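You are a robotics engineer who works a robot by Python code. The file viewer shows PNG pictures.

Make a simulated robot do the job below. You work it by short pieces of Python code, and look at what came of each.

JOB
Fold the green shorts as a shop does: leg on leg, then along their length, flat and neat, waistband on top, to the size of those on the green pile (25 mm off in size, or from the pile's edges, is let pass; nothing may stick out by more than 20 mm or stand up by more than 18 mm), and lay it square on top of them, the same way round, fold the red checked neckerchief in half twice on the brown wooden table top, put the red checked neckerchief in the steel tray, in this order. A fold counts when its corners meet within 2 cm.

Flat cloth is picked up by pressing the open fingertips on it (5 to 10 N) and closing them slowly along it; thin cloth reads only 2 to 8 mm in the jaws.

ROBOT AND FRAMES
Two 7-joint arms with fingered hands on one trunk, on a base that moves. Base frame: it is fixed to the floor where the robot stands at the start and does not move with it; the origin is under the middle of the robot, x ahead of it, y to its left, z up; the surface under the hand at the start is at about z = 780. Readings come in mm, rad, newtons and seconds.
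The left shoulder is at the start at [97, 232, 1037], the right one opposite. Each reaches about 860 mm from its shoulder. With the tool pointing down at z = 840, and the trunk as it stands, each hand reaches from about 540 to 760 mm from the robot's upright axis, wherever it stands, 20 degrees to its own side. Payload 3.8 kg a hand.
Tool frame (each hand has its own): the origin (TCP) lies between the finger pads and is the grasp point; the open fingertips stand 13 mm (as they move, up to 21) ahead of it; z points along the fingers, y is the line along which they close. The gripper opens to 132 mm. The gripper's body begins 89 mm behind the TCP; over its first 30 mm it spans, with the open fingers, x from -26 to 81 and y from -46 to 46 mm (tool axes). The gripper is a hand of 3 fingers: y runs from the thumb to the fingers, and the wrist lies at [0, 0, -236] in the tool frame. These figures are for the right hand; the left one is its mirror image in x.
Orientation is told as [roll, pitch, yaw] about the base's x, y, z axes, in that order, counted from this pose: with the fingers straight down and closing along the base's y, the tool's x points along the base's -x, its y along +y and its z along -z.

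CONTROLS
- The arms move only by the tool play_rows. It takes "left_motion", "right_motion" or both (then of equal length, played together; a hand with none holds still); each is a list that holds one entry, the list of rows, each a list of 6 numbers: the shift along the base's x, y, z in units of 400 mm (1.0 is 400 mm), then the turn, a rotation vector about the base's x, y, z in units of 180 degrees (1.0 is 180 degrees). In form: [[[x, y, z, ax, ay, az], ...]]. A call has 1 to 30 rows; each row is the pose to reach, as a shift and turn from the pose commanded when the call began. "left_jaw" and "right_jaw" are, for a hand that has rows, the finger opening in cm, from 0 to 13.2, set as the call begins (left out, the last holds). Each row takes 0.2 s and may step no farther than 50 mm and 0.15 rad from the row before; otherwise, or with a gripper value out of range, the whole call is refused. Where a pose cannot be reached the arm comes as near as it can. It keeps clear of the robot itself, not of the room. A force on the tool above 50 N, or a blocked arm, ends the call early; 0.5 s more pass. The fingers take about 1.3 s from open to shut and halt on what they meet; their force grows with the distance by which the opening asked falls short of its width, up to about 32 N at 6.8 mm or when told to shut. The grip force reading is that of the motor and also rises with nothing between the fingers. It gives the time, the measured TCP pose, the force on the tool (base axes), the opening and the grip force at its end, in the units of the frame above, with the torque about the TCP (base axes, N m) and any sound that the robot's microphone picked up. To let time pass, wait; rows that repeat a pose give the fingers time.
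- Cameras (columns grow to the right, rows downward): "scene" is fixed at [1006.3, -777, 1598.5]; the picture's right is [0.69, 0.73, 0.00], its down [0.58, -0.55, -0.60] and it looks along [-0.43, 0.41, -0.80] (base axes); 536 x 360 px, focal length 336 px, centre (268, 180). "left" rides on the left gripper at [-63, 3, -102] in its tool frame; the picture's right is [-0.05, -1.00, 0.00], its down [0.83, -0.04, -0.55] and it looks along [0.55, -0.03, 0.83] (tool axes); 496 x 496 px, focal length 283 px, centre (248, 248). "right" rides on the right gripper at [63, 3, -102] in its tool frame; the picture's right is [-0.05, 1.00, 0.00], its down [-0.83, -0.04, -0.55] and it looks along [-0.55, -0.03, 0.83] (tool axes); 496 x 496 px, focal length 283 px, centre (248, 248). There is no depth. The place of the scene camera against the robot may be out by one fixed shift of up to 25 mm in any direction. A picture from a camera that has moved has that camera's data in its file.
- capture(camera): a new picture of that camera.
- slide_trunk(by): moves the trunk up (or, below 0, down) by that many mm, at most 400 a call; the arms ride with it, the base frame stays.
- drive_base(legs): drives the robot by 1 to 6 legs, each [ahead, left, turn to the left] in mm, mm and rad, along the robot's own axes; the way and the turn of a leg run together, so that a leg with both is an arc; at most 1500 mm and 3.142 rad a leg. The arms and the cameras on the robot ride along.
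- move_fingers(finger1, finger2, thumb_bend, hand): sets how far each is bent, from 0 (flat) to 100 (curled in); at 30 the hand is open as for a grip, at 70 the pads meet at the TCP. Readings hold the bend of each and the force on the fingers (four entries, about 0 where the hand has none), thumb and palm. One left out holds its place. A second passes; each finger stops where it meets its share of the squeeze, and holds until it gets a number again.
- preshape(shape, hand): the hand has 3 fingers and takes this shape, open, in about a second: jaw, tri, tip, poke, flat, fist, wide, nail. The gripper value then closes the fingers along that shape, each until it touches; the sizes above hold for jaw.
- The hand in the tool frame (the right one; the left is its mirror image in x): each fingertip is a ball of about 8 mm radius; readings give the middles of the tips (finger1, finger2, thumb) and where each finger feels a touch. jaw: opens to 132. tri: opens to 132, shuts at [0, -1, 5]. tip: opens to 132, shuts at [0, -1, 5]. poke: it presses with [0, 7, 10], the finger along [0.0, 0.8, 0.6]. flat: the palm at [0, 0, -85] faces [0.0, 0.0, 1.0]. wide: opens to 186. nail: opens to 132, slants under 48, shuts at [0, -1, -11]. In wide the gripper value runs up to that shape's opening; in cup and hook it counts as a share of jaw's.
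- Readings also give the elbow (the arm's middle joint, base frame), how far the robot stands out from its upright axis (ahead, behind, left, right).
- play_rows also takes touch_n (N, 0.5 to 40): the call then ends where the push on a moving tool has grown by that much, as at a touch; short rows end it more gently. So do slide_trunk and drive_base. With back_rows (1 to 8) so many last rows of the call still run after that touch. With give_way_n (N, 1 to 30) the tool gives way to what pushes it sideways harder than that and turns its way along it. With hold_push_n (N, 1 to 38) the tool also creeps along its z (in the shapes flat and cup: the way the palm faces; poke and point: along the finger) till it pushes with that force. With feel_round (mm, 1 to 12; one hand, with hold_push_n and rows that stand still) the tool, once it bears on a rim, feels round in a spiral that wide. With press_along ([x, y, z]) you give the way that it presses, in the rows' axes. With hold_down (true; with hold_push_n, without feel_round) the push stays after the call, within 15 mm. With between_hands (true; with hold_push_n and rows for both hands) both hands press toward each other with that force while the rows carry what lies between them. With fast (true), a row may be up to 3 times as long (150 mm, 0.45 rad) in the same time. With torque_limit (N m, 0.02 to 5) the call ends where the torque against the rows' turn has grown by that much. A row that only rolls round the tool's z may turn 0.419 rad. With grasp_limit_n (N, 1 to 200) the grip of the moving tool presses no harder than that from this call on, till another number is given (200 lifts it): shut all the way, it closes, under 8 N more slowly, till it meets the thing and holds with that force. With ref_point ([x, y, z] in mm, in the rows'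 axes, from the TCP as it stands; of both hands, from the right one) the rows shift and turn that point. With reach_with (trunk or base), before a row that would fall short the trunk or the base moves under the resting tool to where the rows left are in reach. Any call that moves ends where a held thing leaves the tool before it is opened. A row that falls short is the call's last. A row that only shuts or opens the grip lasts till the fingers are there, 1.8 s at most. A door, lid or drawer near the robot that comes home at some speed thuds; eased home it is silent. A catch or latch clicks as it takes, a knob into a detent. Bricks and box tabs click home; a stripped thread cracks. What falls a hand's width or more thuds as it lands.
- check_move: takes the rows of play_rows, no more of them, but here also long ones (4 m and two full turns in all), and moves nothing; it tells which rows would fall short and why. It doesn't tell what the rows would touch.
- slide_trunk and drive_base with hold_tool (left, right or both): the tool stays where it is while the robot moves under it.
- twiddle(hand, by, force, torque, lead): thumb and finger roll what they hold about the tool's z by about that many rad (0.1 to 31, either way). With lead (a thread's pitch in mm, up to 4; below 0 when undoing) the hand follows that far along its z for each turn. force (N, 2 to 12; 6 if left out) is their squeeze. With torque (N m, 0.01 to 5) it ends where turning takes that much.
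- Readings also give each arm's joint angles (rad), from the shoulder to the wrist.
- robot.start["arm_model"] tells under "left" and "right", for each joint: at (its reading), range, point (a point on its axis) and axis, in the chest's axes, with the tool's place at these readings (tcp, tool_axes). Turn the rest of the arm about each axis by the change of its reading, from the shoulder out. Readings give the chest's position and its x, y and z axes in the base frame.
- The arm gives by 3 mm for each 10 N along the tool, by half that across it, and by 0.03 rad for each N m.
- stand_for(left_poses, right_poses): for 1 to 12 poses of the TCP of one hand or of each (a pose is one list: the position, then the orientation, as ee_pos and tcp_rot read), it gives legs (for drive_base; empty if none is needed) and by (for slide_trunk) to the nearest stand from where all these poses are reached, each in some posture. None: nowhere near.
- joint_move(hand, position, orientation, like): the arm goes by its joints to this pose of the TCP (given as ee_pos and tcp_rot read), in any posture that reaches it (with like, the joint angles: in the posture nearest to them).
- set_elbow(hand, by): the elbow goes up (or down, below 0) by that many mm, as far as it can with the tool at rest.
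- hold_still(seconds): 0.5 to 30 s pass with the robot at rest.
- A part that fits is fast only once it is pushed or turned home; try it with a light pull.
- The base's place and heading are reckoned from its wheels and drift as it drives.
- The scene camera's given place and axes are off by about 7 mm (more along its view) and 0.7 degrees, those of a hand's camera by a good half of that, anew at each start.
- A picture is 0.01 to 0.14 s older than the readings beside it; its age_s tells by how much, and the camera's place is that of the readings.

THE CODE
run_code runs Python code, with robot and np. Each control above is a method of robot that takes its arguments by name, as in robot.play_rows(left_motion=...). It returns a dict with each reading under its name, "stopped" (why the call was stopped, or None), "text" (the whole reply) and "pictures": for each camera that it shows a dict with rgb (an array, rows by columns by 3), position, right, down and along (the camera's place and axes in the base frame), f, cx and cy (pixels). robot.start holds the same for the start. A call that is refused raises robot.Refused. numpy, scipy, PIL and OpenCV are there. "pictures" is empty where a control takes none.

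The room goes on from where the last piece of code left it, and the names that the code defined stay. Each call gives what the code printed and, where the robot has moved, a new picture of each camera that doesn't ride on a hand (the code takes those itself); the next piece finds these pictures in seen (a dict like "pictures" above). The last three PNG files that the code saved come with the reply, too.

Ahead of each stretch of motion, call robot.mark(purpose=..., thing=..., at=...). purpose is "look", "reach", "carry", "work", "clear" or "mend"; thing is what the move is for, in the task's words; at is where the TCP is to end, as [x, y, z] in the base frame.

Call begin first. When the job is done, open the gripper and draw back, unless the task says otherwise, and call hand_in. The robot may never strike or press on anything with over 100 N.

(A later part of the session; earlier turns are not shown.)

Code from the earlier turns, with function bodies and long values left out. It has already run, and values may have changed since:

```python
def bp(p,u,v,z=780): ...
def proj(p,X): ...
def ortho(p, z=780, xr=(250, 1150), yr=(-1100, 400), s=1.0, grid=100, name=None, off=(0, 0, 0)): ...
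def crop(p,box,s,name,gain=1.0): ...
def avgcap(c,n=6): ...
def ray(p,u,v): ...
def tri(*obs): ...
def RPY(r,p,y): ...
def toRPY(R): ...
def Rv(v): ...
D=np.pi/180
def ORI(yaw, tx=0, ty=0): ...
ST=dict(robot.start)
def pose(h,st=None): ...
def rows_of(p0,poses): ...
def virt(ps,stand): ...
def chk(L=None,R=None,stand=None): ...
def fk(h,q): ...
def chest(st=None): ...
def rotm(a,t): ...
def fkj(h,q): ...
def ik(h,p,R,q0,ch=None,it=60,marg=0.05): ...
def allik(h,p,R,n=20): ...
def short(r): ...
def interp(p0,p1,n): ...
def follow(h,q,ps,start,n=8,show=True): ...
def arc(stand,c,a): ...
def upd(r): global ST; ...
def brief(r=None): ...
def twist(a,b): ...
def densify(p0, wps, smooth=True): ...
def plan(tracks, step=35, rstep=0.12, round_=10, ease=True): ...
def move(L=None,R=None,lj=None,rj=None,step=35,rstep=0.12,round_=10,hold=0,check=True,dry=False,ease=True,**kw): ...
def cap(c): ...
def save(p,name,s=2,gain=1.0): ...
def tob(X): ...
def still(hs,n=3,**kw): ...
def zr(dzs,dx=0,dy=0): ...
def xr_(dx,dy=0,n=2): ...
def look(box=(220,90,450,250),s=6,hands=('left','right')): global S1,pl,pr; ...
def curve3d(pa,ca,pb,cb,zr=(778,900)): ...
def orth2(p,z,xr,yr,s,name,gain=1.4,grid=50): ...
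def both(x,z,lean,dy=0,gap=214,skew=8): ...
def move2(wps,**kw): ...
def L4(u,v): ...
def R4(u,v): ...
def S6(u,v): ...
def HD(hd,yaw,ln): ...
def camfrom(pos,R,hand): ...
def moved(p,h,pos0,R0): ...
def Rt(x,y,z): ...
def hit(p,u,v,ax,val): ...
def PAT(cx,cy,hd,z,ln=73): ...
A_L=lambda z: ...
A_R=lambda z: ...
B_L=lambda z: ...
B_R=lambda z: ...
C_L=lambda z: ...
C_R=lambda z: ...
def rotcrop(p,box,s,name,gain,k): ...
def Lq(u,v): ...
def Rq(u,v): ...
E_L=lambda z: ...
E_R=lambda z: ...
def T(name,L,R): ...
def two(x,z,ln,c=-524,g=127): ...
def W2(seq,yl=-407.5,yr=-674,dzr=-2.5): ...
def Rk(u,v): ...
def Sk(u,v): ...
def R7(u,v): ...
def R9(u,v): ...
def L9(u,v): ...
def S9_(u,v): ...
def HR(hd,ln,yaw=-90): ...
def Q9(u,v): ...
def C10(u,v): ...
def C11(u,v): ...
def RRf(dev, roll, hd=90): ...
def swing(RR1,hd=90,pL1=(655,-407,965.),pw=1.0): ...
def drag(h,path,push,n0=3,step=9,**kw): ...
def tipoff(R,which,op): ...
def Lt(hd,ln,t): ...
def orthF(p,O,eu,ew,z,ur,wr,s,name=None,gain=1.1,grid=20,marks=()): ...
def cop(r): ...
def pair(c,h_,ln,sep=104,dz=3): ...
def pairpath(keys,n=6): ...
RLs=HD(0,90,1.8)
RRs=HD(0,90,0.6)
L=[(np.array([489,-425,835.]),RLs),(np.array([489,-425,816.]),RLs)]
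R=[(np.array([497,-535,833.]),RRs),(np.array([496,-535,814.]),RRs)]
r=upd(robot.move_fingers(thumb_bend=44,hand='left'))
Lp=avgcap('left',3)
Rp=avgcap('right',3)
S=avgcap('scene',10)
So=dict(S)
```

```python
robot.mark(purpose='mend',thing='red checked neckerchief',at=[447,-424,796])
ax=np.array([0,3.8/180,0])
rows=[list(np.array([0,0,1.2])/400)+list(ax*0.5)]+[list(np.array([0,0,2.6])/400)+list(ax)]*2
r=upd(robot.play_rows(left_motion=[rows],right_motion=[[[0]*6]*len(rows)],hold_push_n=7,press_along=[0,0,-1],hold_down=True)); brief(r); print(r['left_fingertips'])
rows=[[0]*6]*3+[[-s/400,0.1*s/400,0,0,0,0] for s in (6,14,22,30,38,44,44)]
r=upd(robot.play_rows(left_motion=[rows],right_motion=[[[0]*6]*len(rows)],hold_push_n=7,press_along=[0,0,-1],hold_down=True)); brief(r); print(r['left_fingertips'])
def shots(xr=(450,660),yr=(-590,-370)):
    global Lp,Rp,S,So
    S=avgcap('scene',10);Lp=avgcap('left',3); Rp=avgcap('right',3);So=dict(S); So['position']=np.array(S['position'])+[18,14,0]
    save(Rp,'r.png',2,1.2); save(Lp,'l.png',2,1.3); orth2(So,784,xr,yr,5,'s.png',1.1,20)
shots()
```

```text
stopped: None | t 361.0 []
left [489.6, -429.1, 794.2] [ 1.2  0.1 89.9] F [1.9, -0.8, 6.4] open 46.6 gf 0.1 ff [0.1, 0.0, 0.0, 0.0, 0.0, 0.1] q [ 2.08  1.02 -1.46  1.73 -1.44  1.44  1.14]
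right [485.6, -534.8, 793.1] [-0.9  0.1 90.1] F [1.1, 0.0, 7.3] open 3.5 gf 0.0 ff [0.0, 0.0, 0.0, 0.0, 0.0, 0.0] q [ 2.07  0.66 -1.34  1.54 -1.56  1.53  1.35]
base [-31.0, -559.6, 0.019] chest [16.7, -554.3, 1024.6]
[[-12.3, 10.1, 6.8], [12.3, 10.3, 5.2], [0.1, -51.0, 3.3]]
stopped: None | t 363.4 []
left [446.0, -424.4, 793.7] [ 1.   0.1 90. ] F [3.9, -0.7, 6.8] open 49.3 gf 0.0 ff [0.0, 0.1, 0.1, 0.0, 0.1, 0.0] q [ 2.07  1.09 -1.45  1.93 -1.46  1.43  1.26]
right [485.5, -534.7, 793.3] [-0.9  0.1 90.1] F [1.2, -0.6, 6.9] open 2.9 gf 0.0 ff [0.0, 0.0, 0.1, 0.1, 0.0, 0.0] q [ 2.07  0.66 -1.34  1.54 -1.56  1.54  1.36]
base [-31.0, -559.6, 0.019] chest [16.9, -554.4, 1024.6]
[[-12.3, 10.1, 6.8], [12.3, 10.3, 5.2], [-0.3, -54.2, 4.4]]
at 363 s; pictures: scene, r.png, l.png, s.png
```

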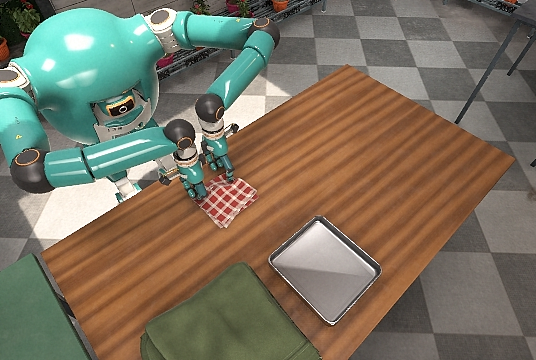

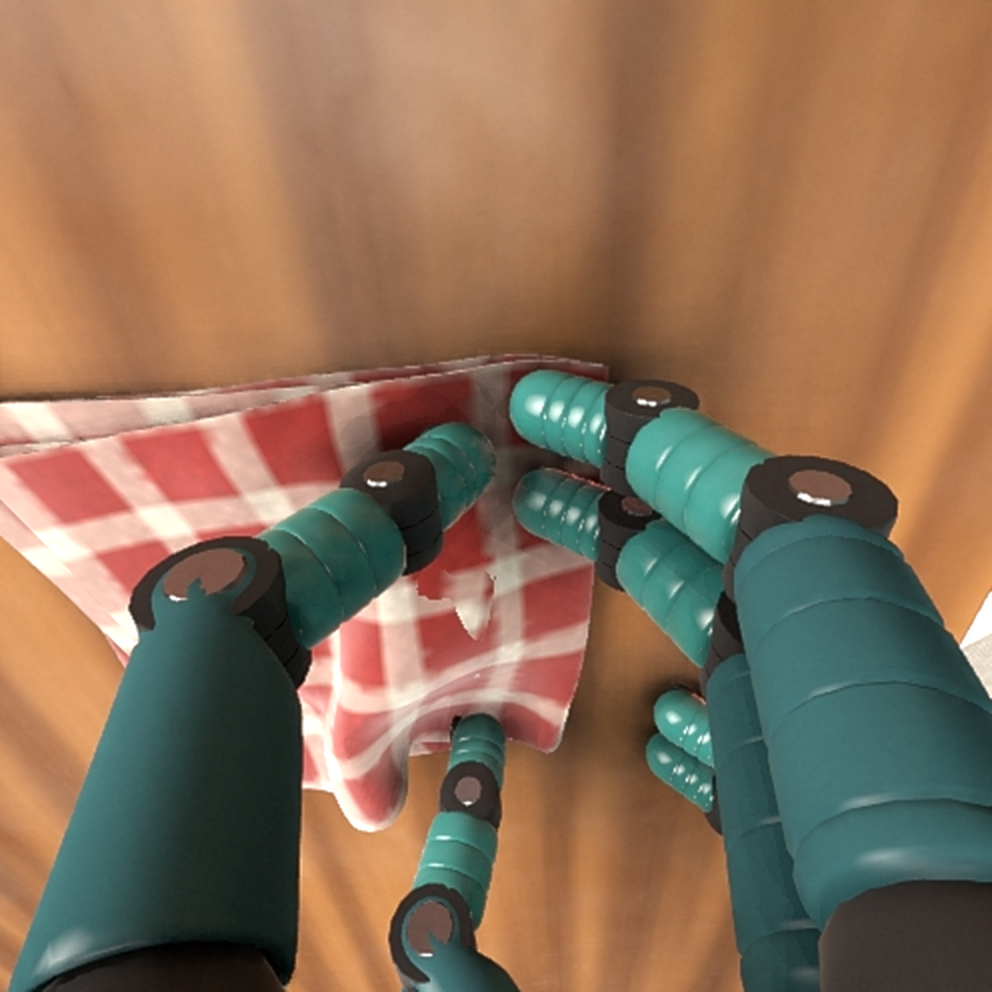

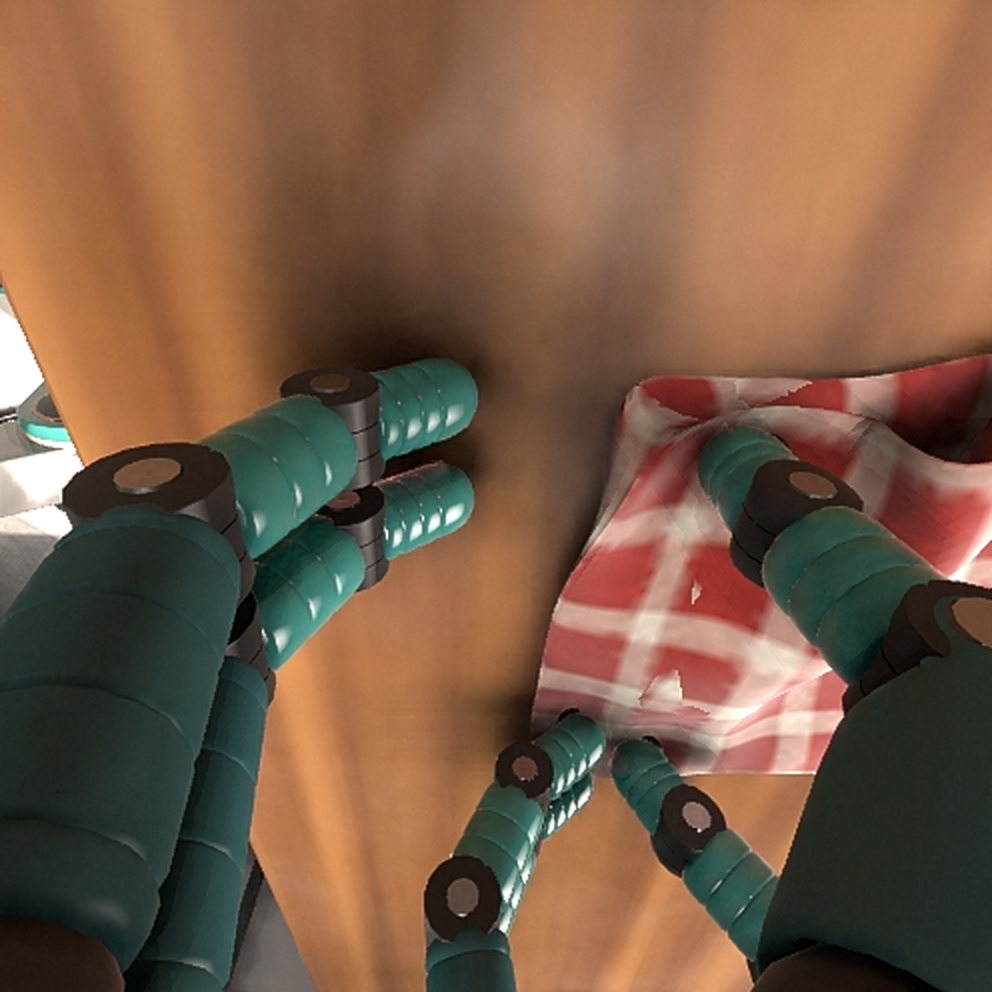

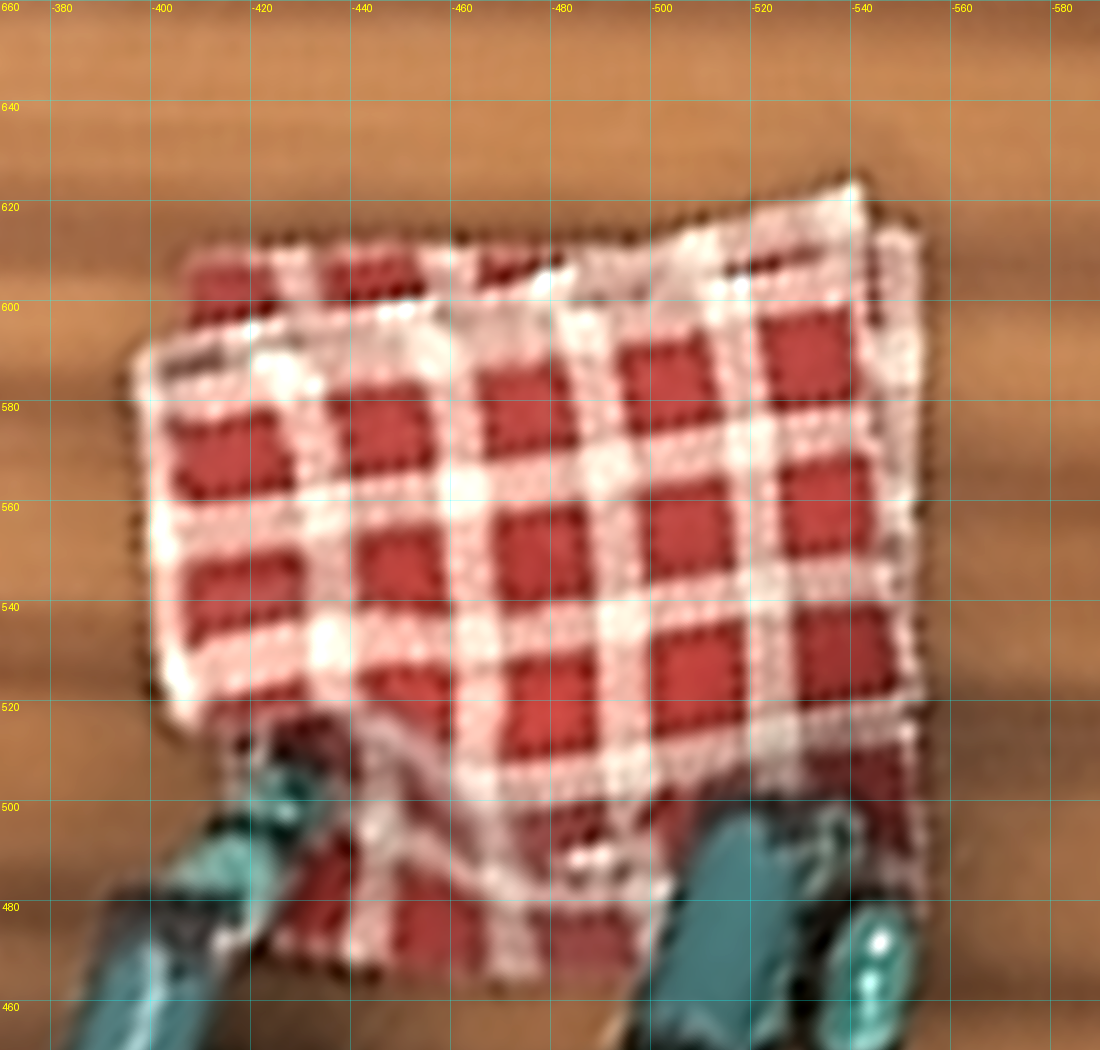

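```python
pL,RL=pose('left')
robot.mark(purpose='mend',thing='red checked neckerchief',at=[532,-398,838])
r=move(L=[(pL+[0,0,22],RL)],step=22,ease=False)
pL,RL=pose('left')
r=move(L=[(np.array([455,-421,846.]),HD(3,90,0)),(np.array([520,-402,850.]),HD(10,90,0)),(np.array([531,-398,836.]),HD(10,90,0))],step=25,round_=8,lj=6.0)
shots(); orth2(Lp,786,(450,640),(-470,-360),6,'s.png',1.3,10)
```

```text
stopped: None | t 364.1 []
left [444.7, -423.5, 813.6] [ 1.4  0.1 90. ] F [2.7, -0.8, 2.7] open 48.0 gf 0.2 ff [0.0, 0.0, 0.1, 0.0, 0.1, 0.0] q [ 2.09  1.11 -1.43  1.92 -1.42  1.46  1.26]
right [485.5, -534.7, 793.1] [-0.9  0.1 90.1] F [1.1, -0.6, 6.7] open 3.5 gf 0.0 ff [0.0, 0.1, 0.0, 0.0, 0.1, 0.1] q [ 2.07  0.66 -1.34  1.54 -1.56  1.54  1.36]
base [-31.0, -559.6, 0.019] chest [17.0, -554.3, 1024.5]
stopped: None | t 365.7 []
left [531.6, -397.8, 835.9] [  0.2  -0.3 100. ] F [3.0, -0.7, 3.1] open 60.3 gf 0.0 ff [0.0, 0.0, 0.0, 0.1, 0.0, 0.0] q [ 2.11  1.04 -1.41  1.57 -1.41  1.53  1.15]
right [485.7, -534.7, 793.0] [-0.9  0.1 90.1] F [1.3, -0.6, 7.0] open 3.5 gf 0.0 ff [0.0, 0.1, 0.0, 0.1, 0.0, 0.0] q [ 2.07  0.66 -1.34  1.54 -1.56  1.54  1.36]
base [-31.0, -559.6, 0.019] chest [17.0, -554.3, 1024.6]
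at 366 s; pictures: scene, r.png, l.png, s.png
```

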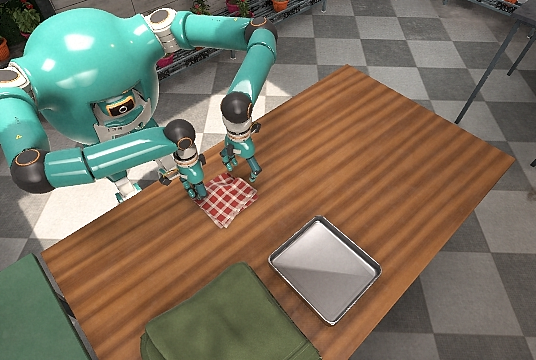

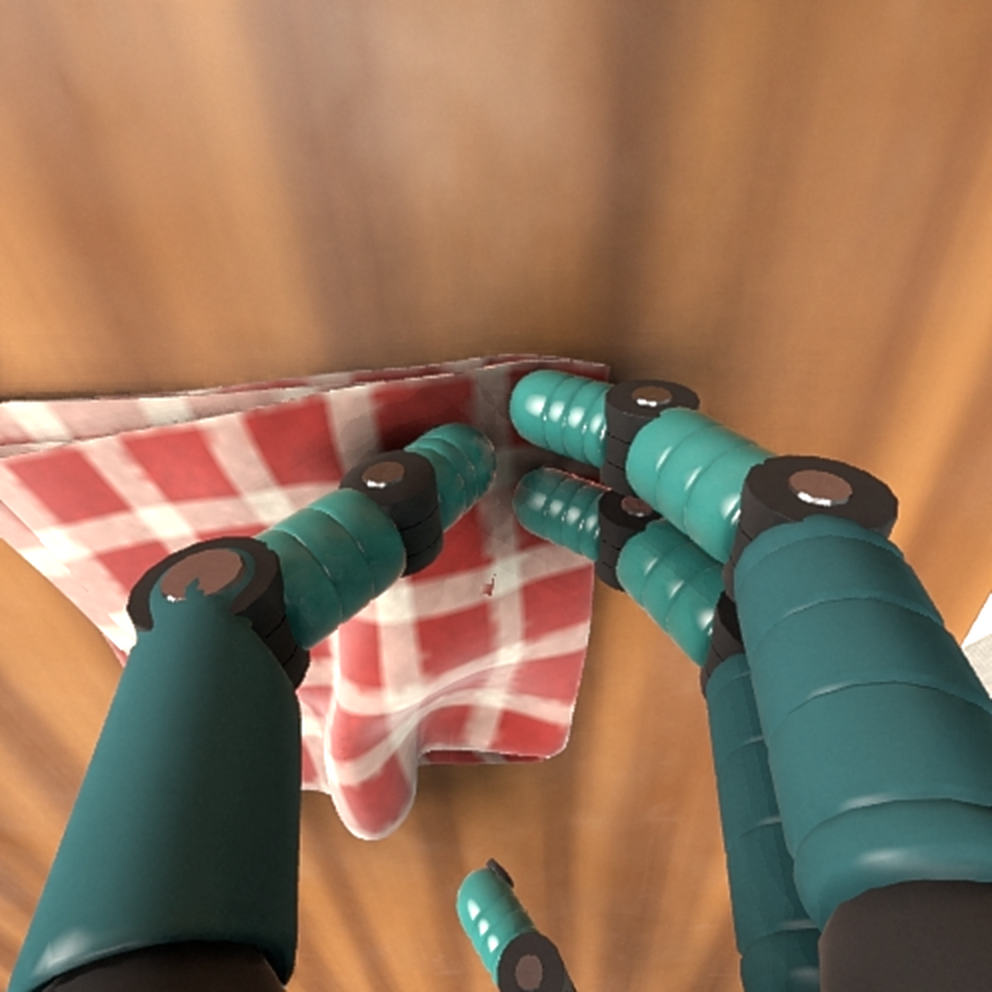

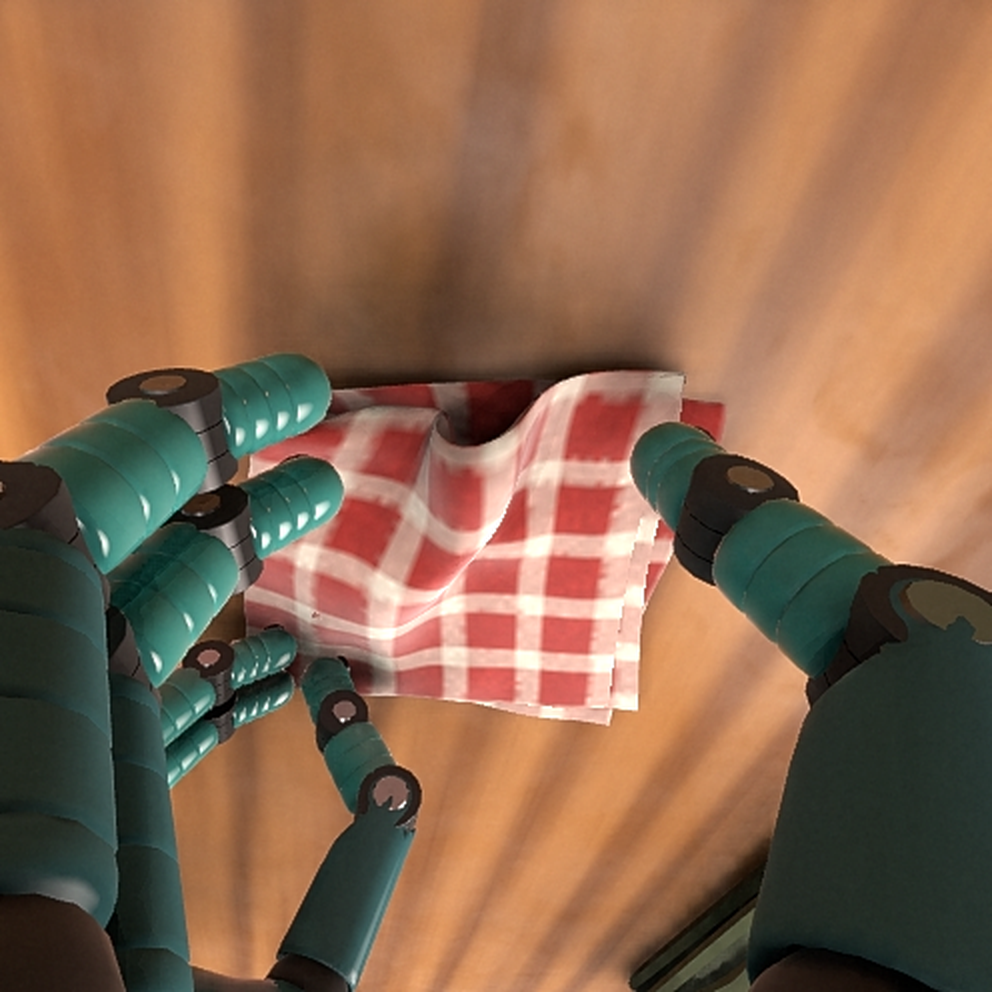

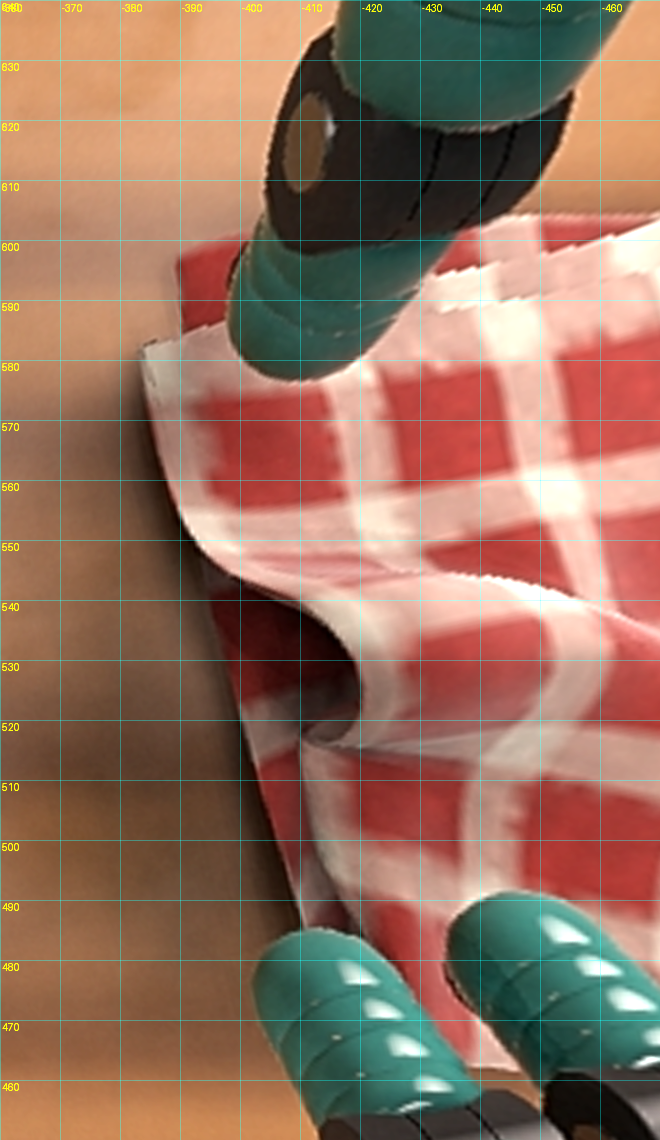

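```python
Rq=HD(20.5,90,1.0)
r=move(L=[(np.array([532.5,-409,815.]),Rq),(np.array([532.5,-410,799.]),Rq)],step=12,round_=4,lj=6.4,hold=1)
mL=np.array(ST['left_moment']); fL=np.array(ST['left_wrist_force'])
r=still(['left'],7,hold_push_n=8,press_along=[0,0,-1],hold_down=True)
def cop1(r,h,m_,f_,hdg):
    u_=np.array([np.cos(hdg*D),np.sin(hdg*D),0]); w_=np.array([u_[1],-u_[0],0])
    dm=np.array(r[h+'_moment'])-m_; df=np.array(r[h+'_wrist_force'])-f_
    print(h,'df',df.round(1),'cop toward thumb, right',np.round(np.array([dm@w_,-(dm@u_)])/df[2]*1000),r[h+'_fingertips'])
cop1(r,'left',mL,fL,20.5)
shots()
```

```text
stopped: None | t 367.3 []
left [532.2, -410.7, 798.9] [-9.000e-01  1.000e-01  1.107e+02] F [3.3, -0.7, 3.2] open 63.6 gf 0.0 ff [0.0, 0.0, 0.0, 0.1, 0.1, 0.0] q [ 2.07  1.01 -1.46  1.59 -1.47  1.44  1.38]
right [485.6, -534.7, 793.4] [-0.9  0.1 90.1] F [1.2, -0.9, 8.1] open 2.2 gf 0.1 ff [0.0, 0.1, 0.0, 0.1, 0.0, 0.1] q [ 2.06  0.65 -1.34  1.54 -1.56  1.53  1.35]
base [-31.0, -559.6, 0.019] chest [16.7, -554.5, 1026.4]
stopped: None | t 369.2 []
left [532.6, -411.0, 794.7] [-7.000e-01  1.000e-01  1.107e+02] F [3.2, -0.7, 6.5] open 63.8 gf 0.1 ff [0.1, 0.0, 0.1, 0.0, 0.0, 0.0] q [ 2.06  1.   -1.46  1.58 -1.47  1.44  1.38]
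right [485.4, -534.6, 792.8] [-0.9  0.1 90.1] F [1.5, -0.8, 6.3] open 4.6 gf 0.2 ff [0.0, 0.0, 0.1, 0.0, 0.0, 0.0] q [ 2.06  0.65 -1.35  1.54 -1.56  1.53  1.35]
base [-31.0, -559.6, 0.019] chest [16.7, -554.4, 1026.4]
left df [-0.1  0.   3.3] cop toward thumb, right [-36.   9.] [[-12.2, 39.7, 6.0], [12.2, 40.2, 4.9], [-0.6, -40.9, 4.1]]
at 369 s; pictures: scene, r.png, l.png, s.png
```

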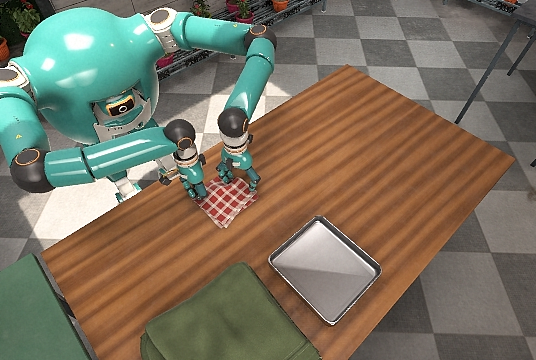

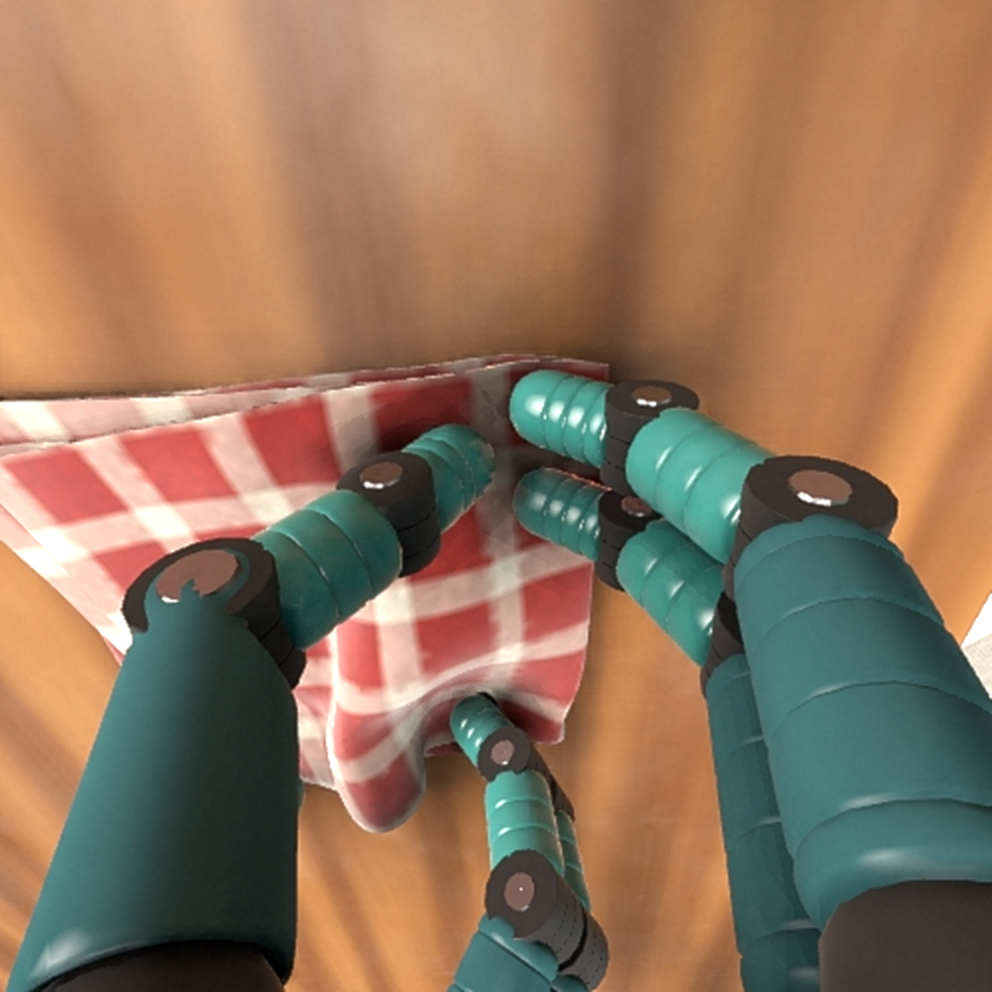

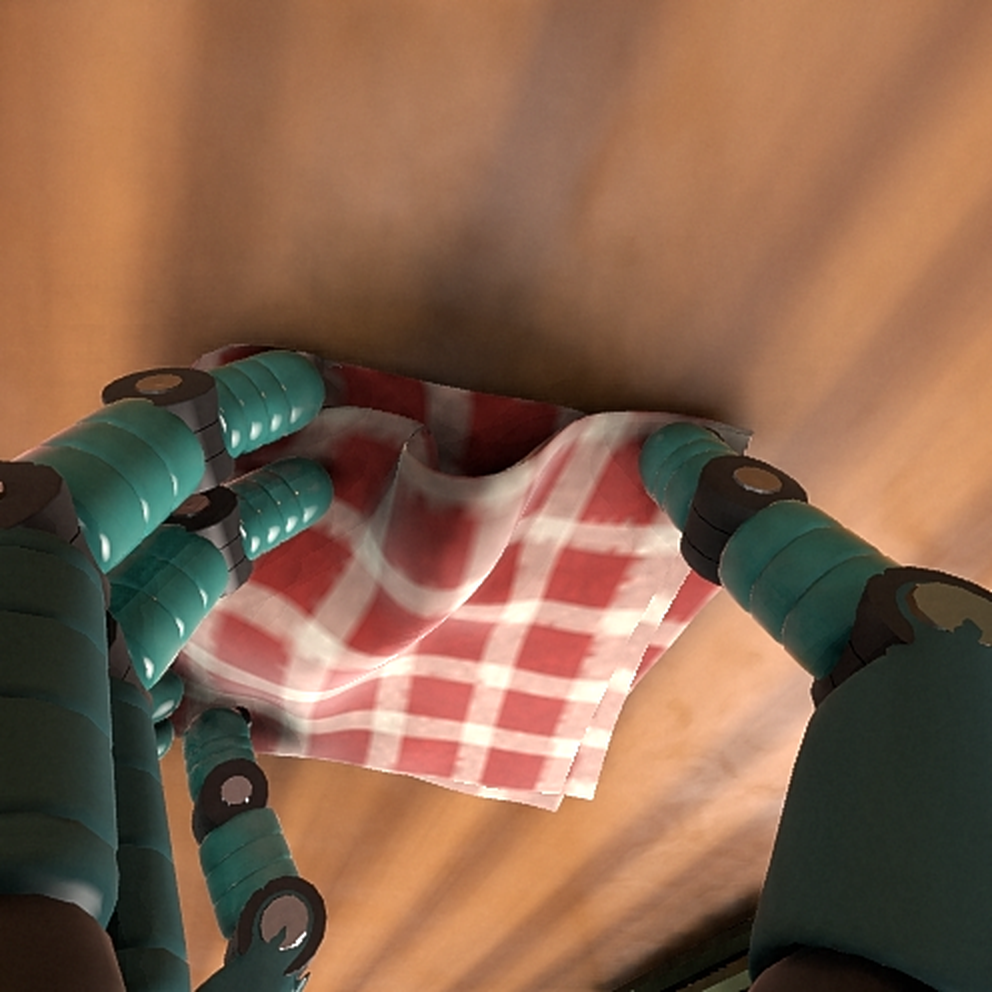

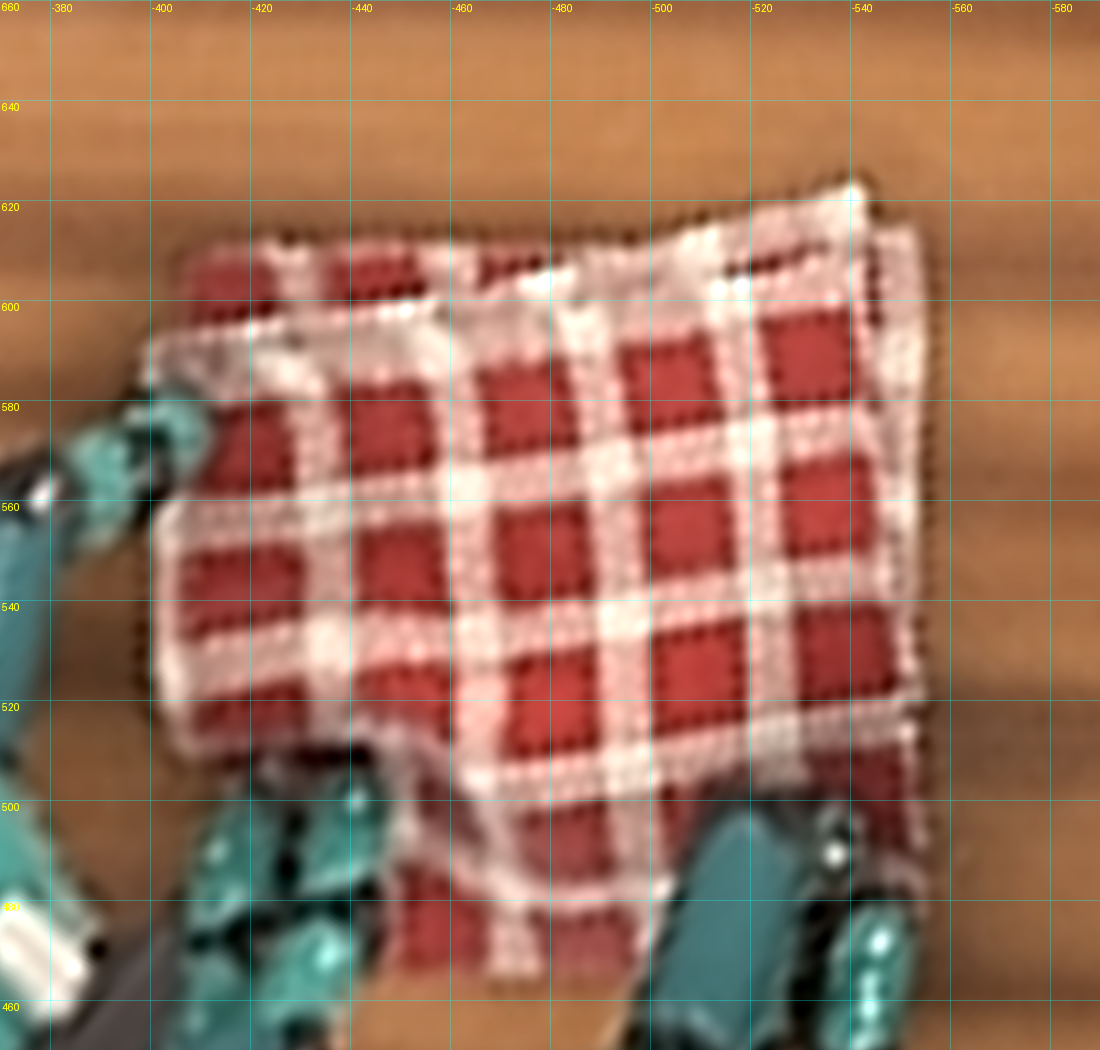

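```python
wq=np.array([np.sin(20.5*D),-np.cos(20.5*D),0])
r=upd(robot.play_rows(left_motion=[[[0,0,0]+list(-wq*0.15/180)]*3],hold_push_n=9,press_along=[0,0,-1],hold_down=True)); cop1(r,'left',mL,fL,20.5)
row=[7.5/400,-4.2/400,0,0,0,-8.3/180]
r=upd(robot.play_rows(left_motion=[[row]*4],left_jaw=7.6,hold_push_n=9,press_along=[0,0,-1],hold_down=True)); brief(r); cop1(r,'left',mL,fL,12.2)
shots()
```

```text
left df [0.2 0.7 6.4] cop toward thumb, right [-45.  18.] [[-12.2, 39.7, 6.0], [12.2, 40.2, 4.9], [-0.6, -40.9, 4.1]]
stopped: None | t 371.6 []
left [540.9, -414.7, 794.8] [ -0.7   0.3 102.5] F [4.6, -0.3, 9.1] open 77.4 gf 0.1 ff [0.1, 0.0, 0.1, 0.1, 0.1, 0.0] q [ 2.06  0.98 -1.45  1.54 -1.47  1.44  1.21]
right [485.5, -534.7, 793.2] [-0.9  0.1 90.1] F [1.3, -0.9, 7.2] open 2.4 gf 0.1 ff [0.0, 0.0, 0.1, 0.1, 0.1, 0.1] q [ 2.06  0.65 -1.34  1.54 -1.56  1.53  1.35]
base [-31.0, -559.6, 0.019] chest [16.5, -554.5, 1026.4]
left df [1.3 0.4 5.9] cop toward thumb, right [-37.  13.] [[-11.9, 47.0, 5.5], [12.4, 47.4, 4.5], [0.2, -46.5, 4.3]]
at 372 s; pictures: scene, r.png, l.png, s.png
```

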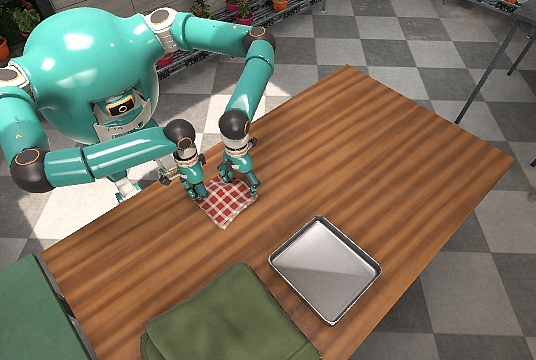

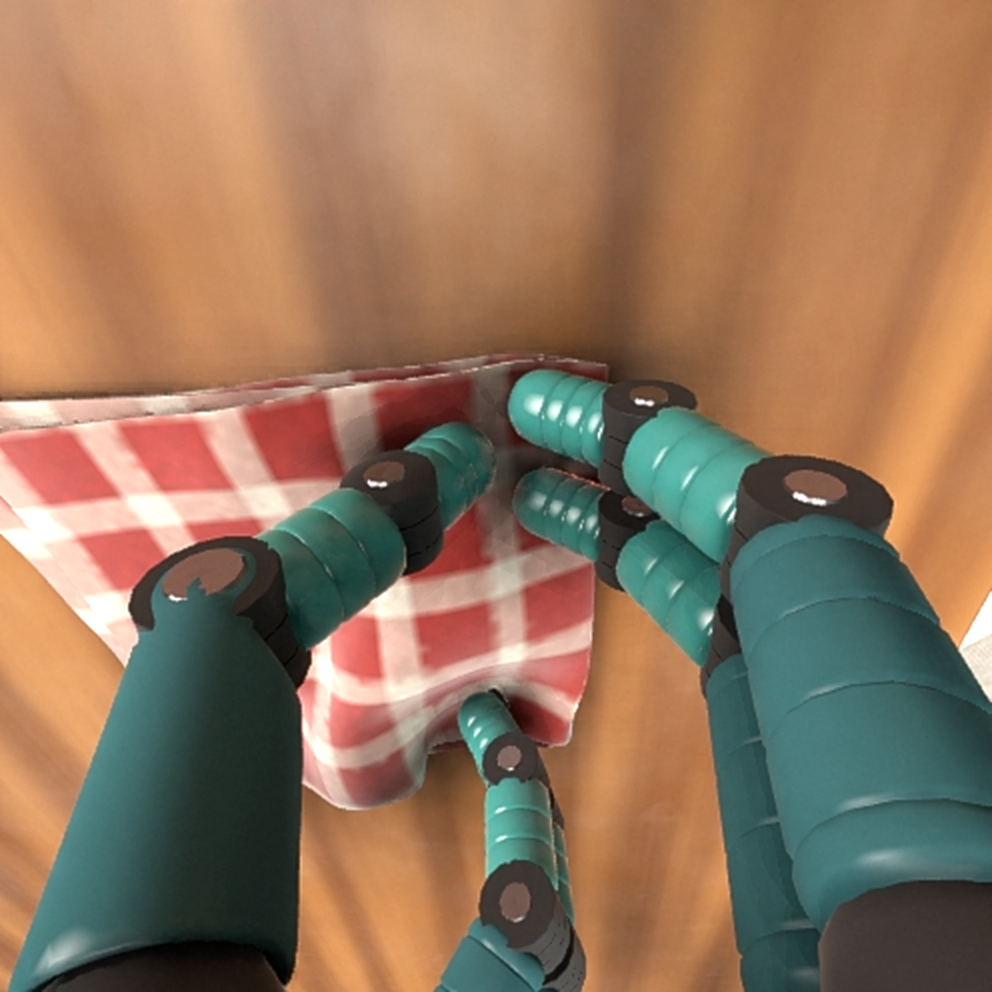

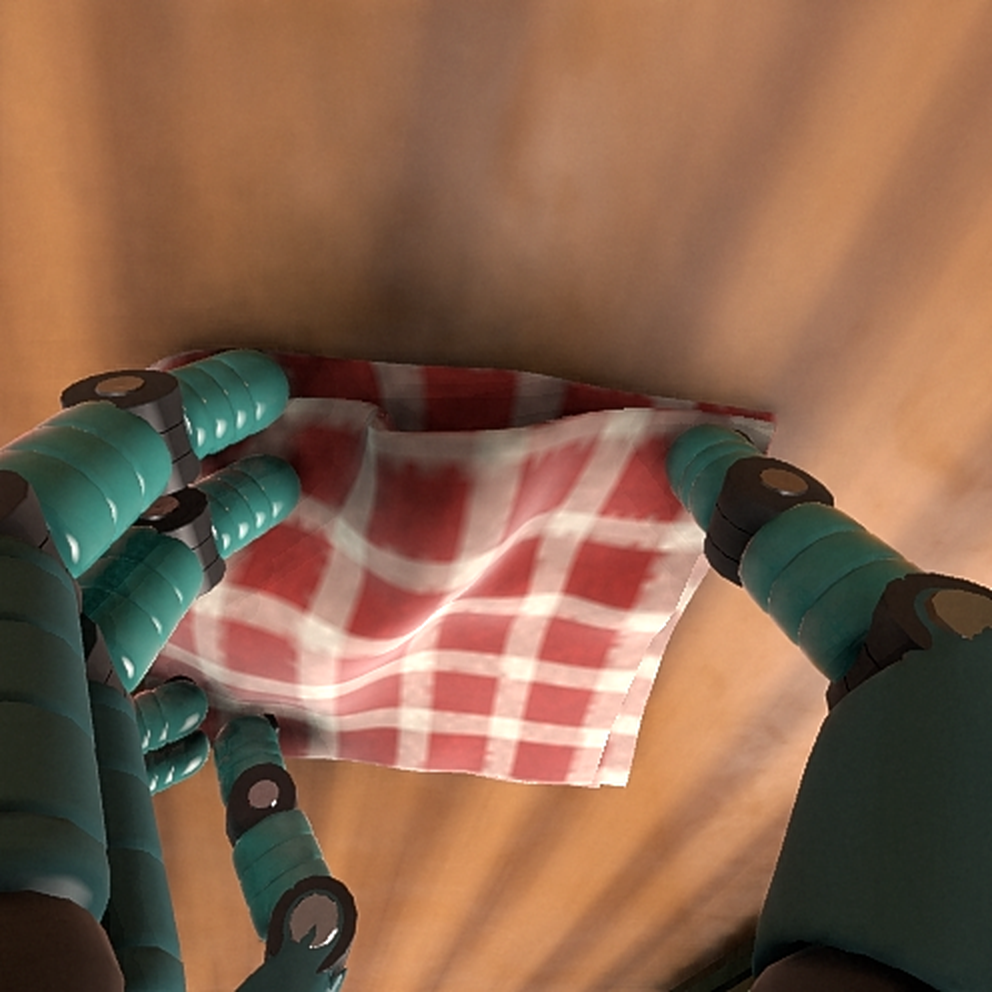

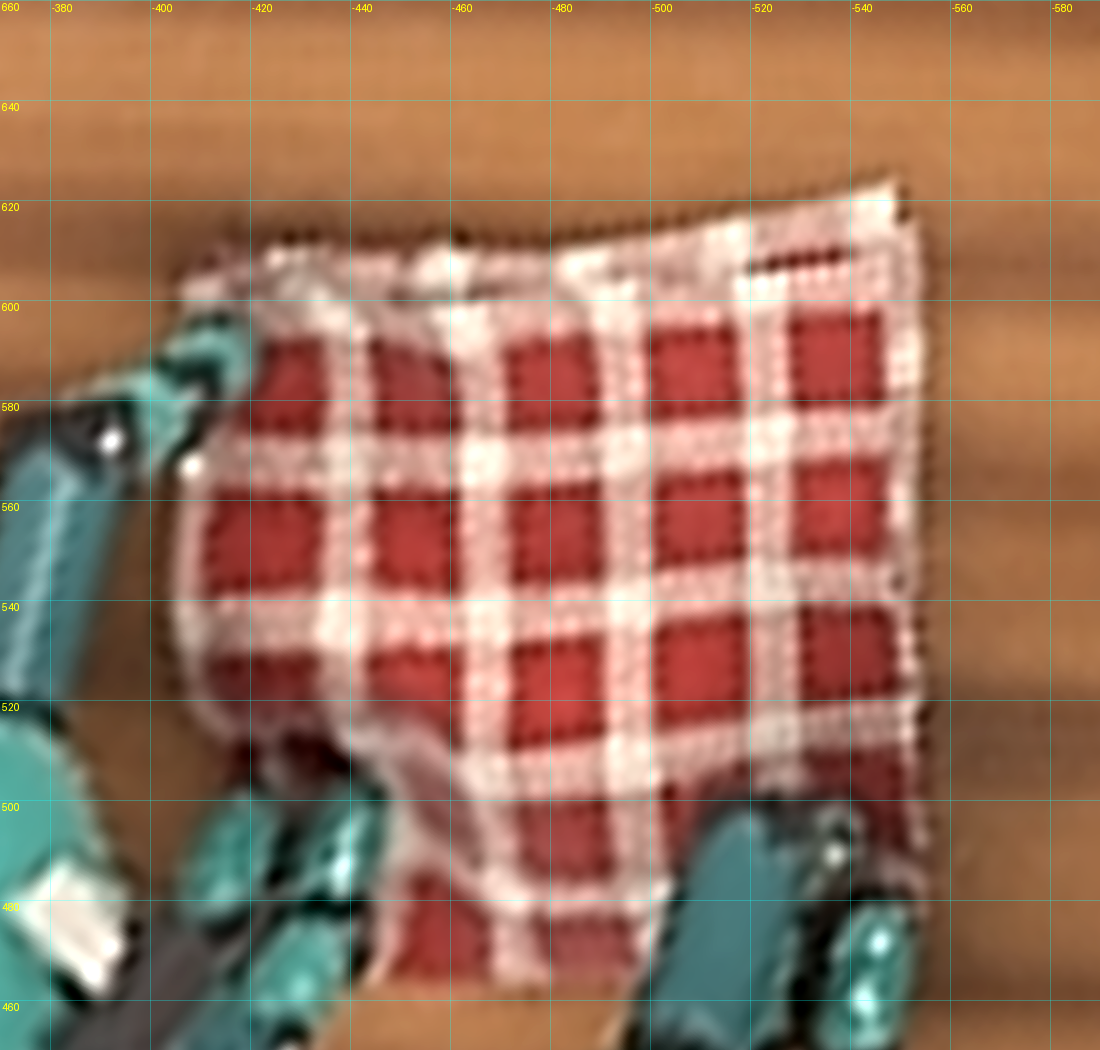

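```python
pL,RL=pose('left'); Rq=HD(12,90,-2.0)
robot.mark(purpose='work',thing='red checked neckerchief',at=[575,-411,795])
r=move(L=[(pL+[0,0,40],RL)],step=22,ease=False)
r=move(L=[(np.array([575,-411,832.]),Rq),(np.array([575,-411,822.]),Rq)],step=12,round_=4,lj=0.3,hold=2); print(ST['left_fingertips'])
r=move(L=[(np.array([575,-411,798.]),Rq)],step=12,round_=0); print(ST['left_fingertips'])
mL=np.array(ST['left_moment']); fL=np.array(ST['left_wrist_force'])
r=still(['left'],8,hold_push_n=9,press_along=[0,0,-1],hold_down=True); cop1(r,'left',mL,fL,12)
shots()
```

```text
stopped: None | t 372.5 []
left [539.3, -414.9, 831.8] [ -0.9   0.2 102.4] F [3.3, -0.5, 3.3] open 73.7 gf 0.1 ff [0.0, 0.1, 0.0, 0.0, 0.1, 0.1] q [ 2.11  1.   -1.42  1.55 -1.43  1.51  1.22]
right [485.6, -534.6, 793.1] [-0.9  0.1 90.1] F [1.2, -1.0, 7.4] open 3.1 gf 0.0 ff [0.1, 0.1, 0.1, 0.0, 0.1, 0.0] q [ 2.06  0.65 -1.34  1.54 -1.56  1.53  1.35]
base [-31.0, -559.6, 0.019] chest [16.7, -554.4, 1026.4]
stopped: None | t 374.6 []
left [575.8, -410.9, 821.8] [  2.1   0.  101.9] F [2.9, -0.6, 3.2] open 16.9 gf 0.1 ff [0.0, 0.0, 0.0, 0.0, 0.1, 0.0] q [ 2.1   0.9  -1.42  1.29 -1.4   1.55  1.04]
right [485.6, -534.9, 790.8] [-0.7  0.2 90.1] F [1.5, -0.4, 3.7] open 2.9 gf 9.8 ff [0.1, 0.0, 0.0, 0.0, 0.0, 0.1] q [ 2.06  0.65 -1.35  1.54 -1.56  1.53  1.35]
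base [-30.9, -559.6, 0.019] chest [17.1, -554.4, 1026.3]
[[-12.5, 18.2, 4.8], [11.4, 17.1, 6.2], [0.1, -16.8, 3.0]]
stopped: None | t 375.8 []
left [574.8, -411.0, 797.8] [  2.1   0.  101.9] F [3.3, -0.8, 3.3] open 2.4 gf 0.0 ff [0.1, 0.0, 0.0, 0.0, 0.0, 0.0] q [ 2.06  0.89 -1.43  1.3  -1.43  1.51  1.05]
right [485.6, -534.4, 791.4] [-0.8  0.1 90.1] F [1.1, -1.0, 7.4] open 0.0 gf 0.6 ff [0.0, 0.2, 0.0, 0.0, 0.1, 0.0] q [ 2.06  0.65 -1.35  1.54 -1.56  1.53  1.35]
base [-31.0, -559.6, 0.019] chest [16.7, -554.4, 1026.4]
[[-11.9, 9.1, 5.1], [11.6, 9.7, 4.6], [0.1, -11.1, 4.1]]
stopped: None | t 377.7 []
left [575.0, -411.2, 794.7] [  1.8   0.  101.9] F [3.1, 0.3, 11.3] open 3.3 gf 0.1 ff [0.0, 0.0, 0.0, 0.1, 0.1, 0.0] q [ 2.05  0.89 -1.43  1.3  -1.44  1.5   1.05]
right [485.5, -534.6, 791.5] [-0.8  0.1 90.1] F [1.3, -0.1, 7.3] open 0.0 gf 0.6 ff [0.1, 0.1, 0.0, 0.0, 0.0, 0.0] q [ 2.06  0.65 -1.35  1.54 -1.56  1.53  1.35]
base [-31.0, -559.6, 0.019] chest [16.2, -554.4, 1026.4]
left df [-0.2  1.1  8. ] cop toward thumb, right [15. -1.] [[-11.9, 9.1, 5.1], [11.6, 9.7, 4.6], [0.1, -11.1, 4.1]]
at 378 s; pictures: scene, r.png, l.png, s.png
```

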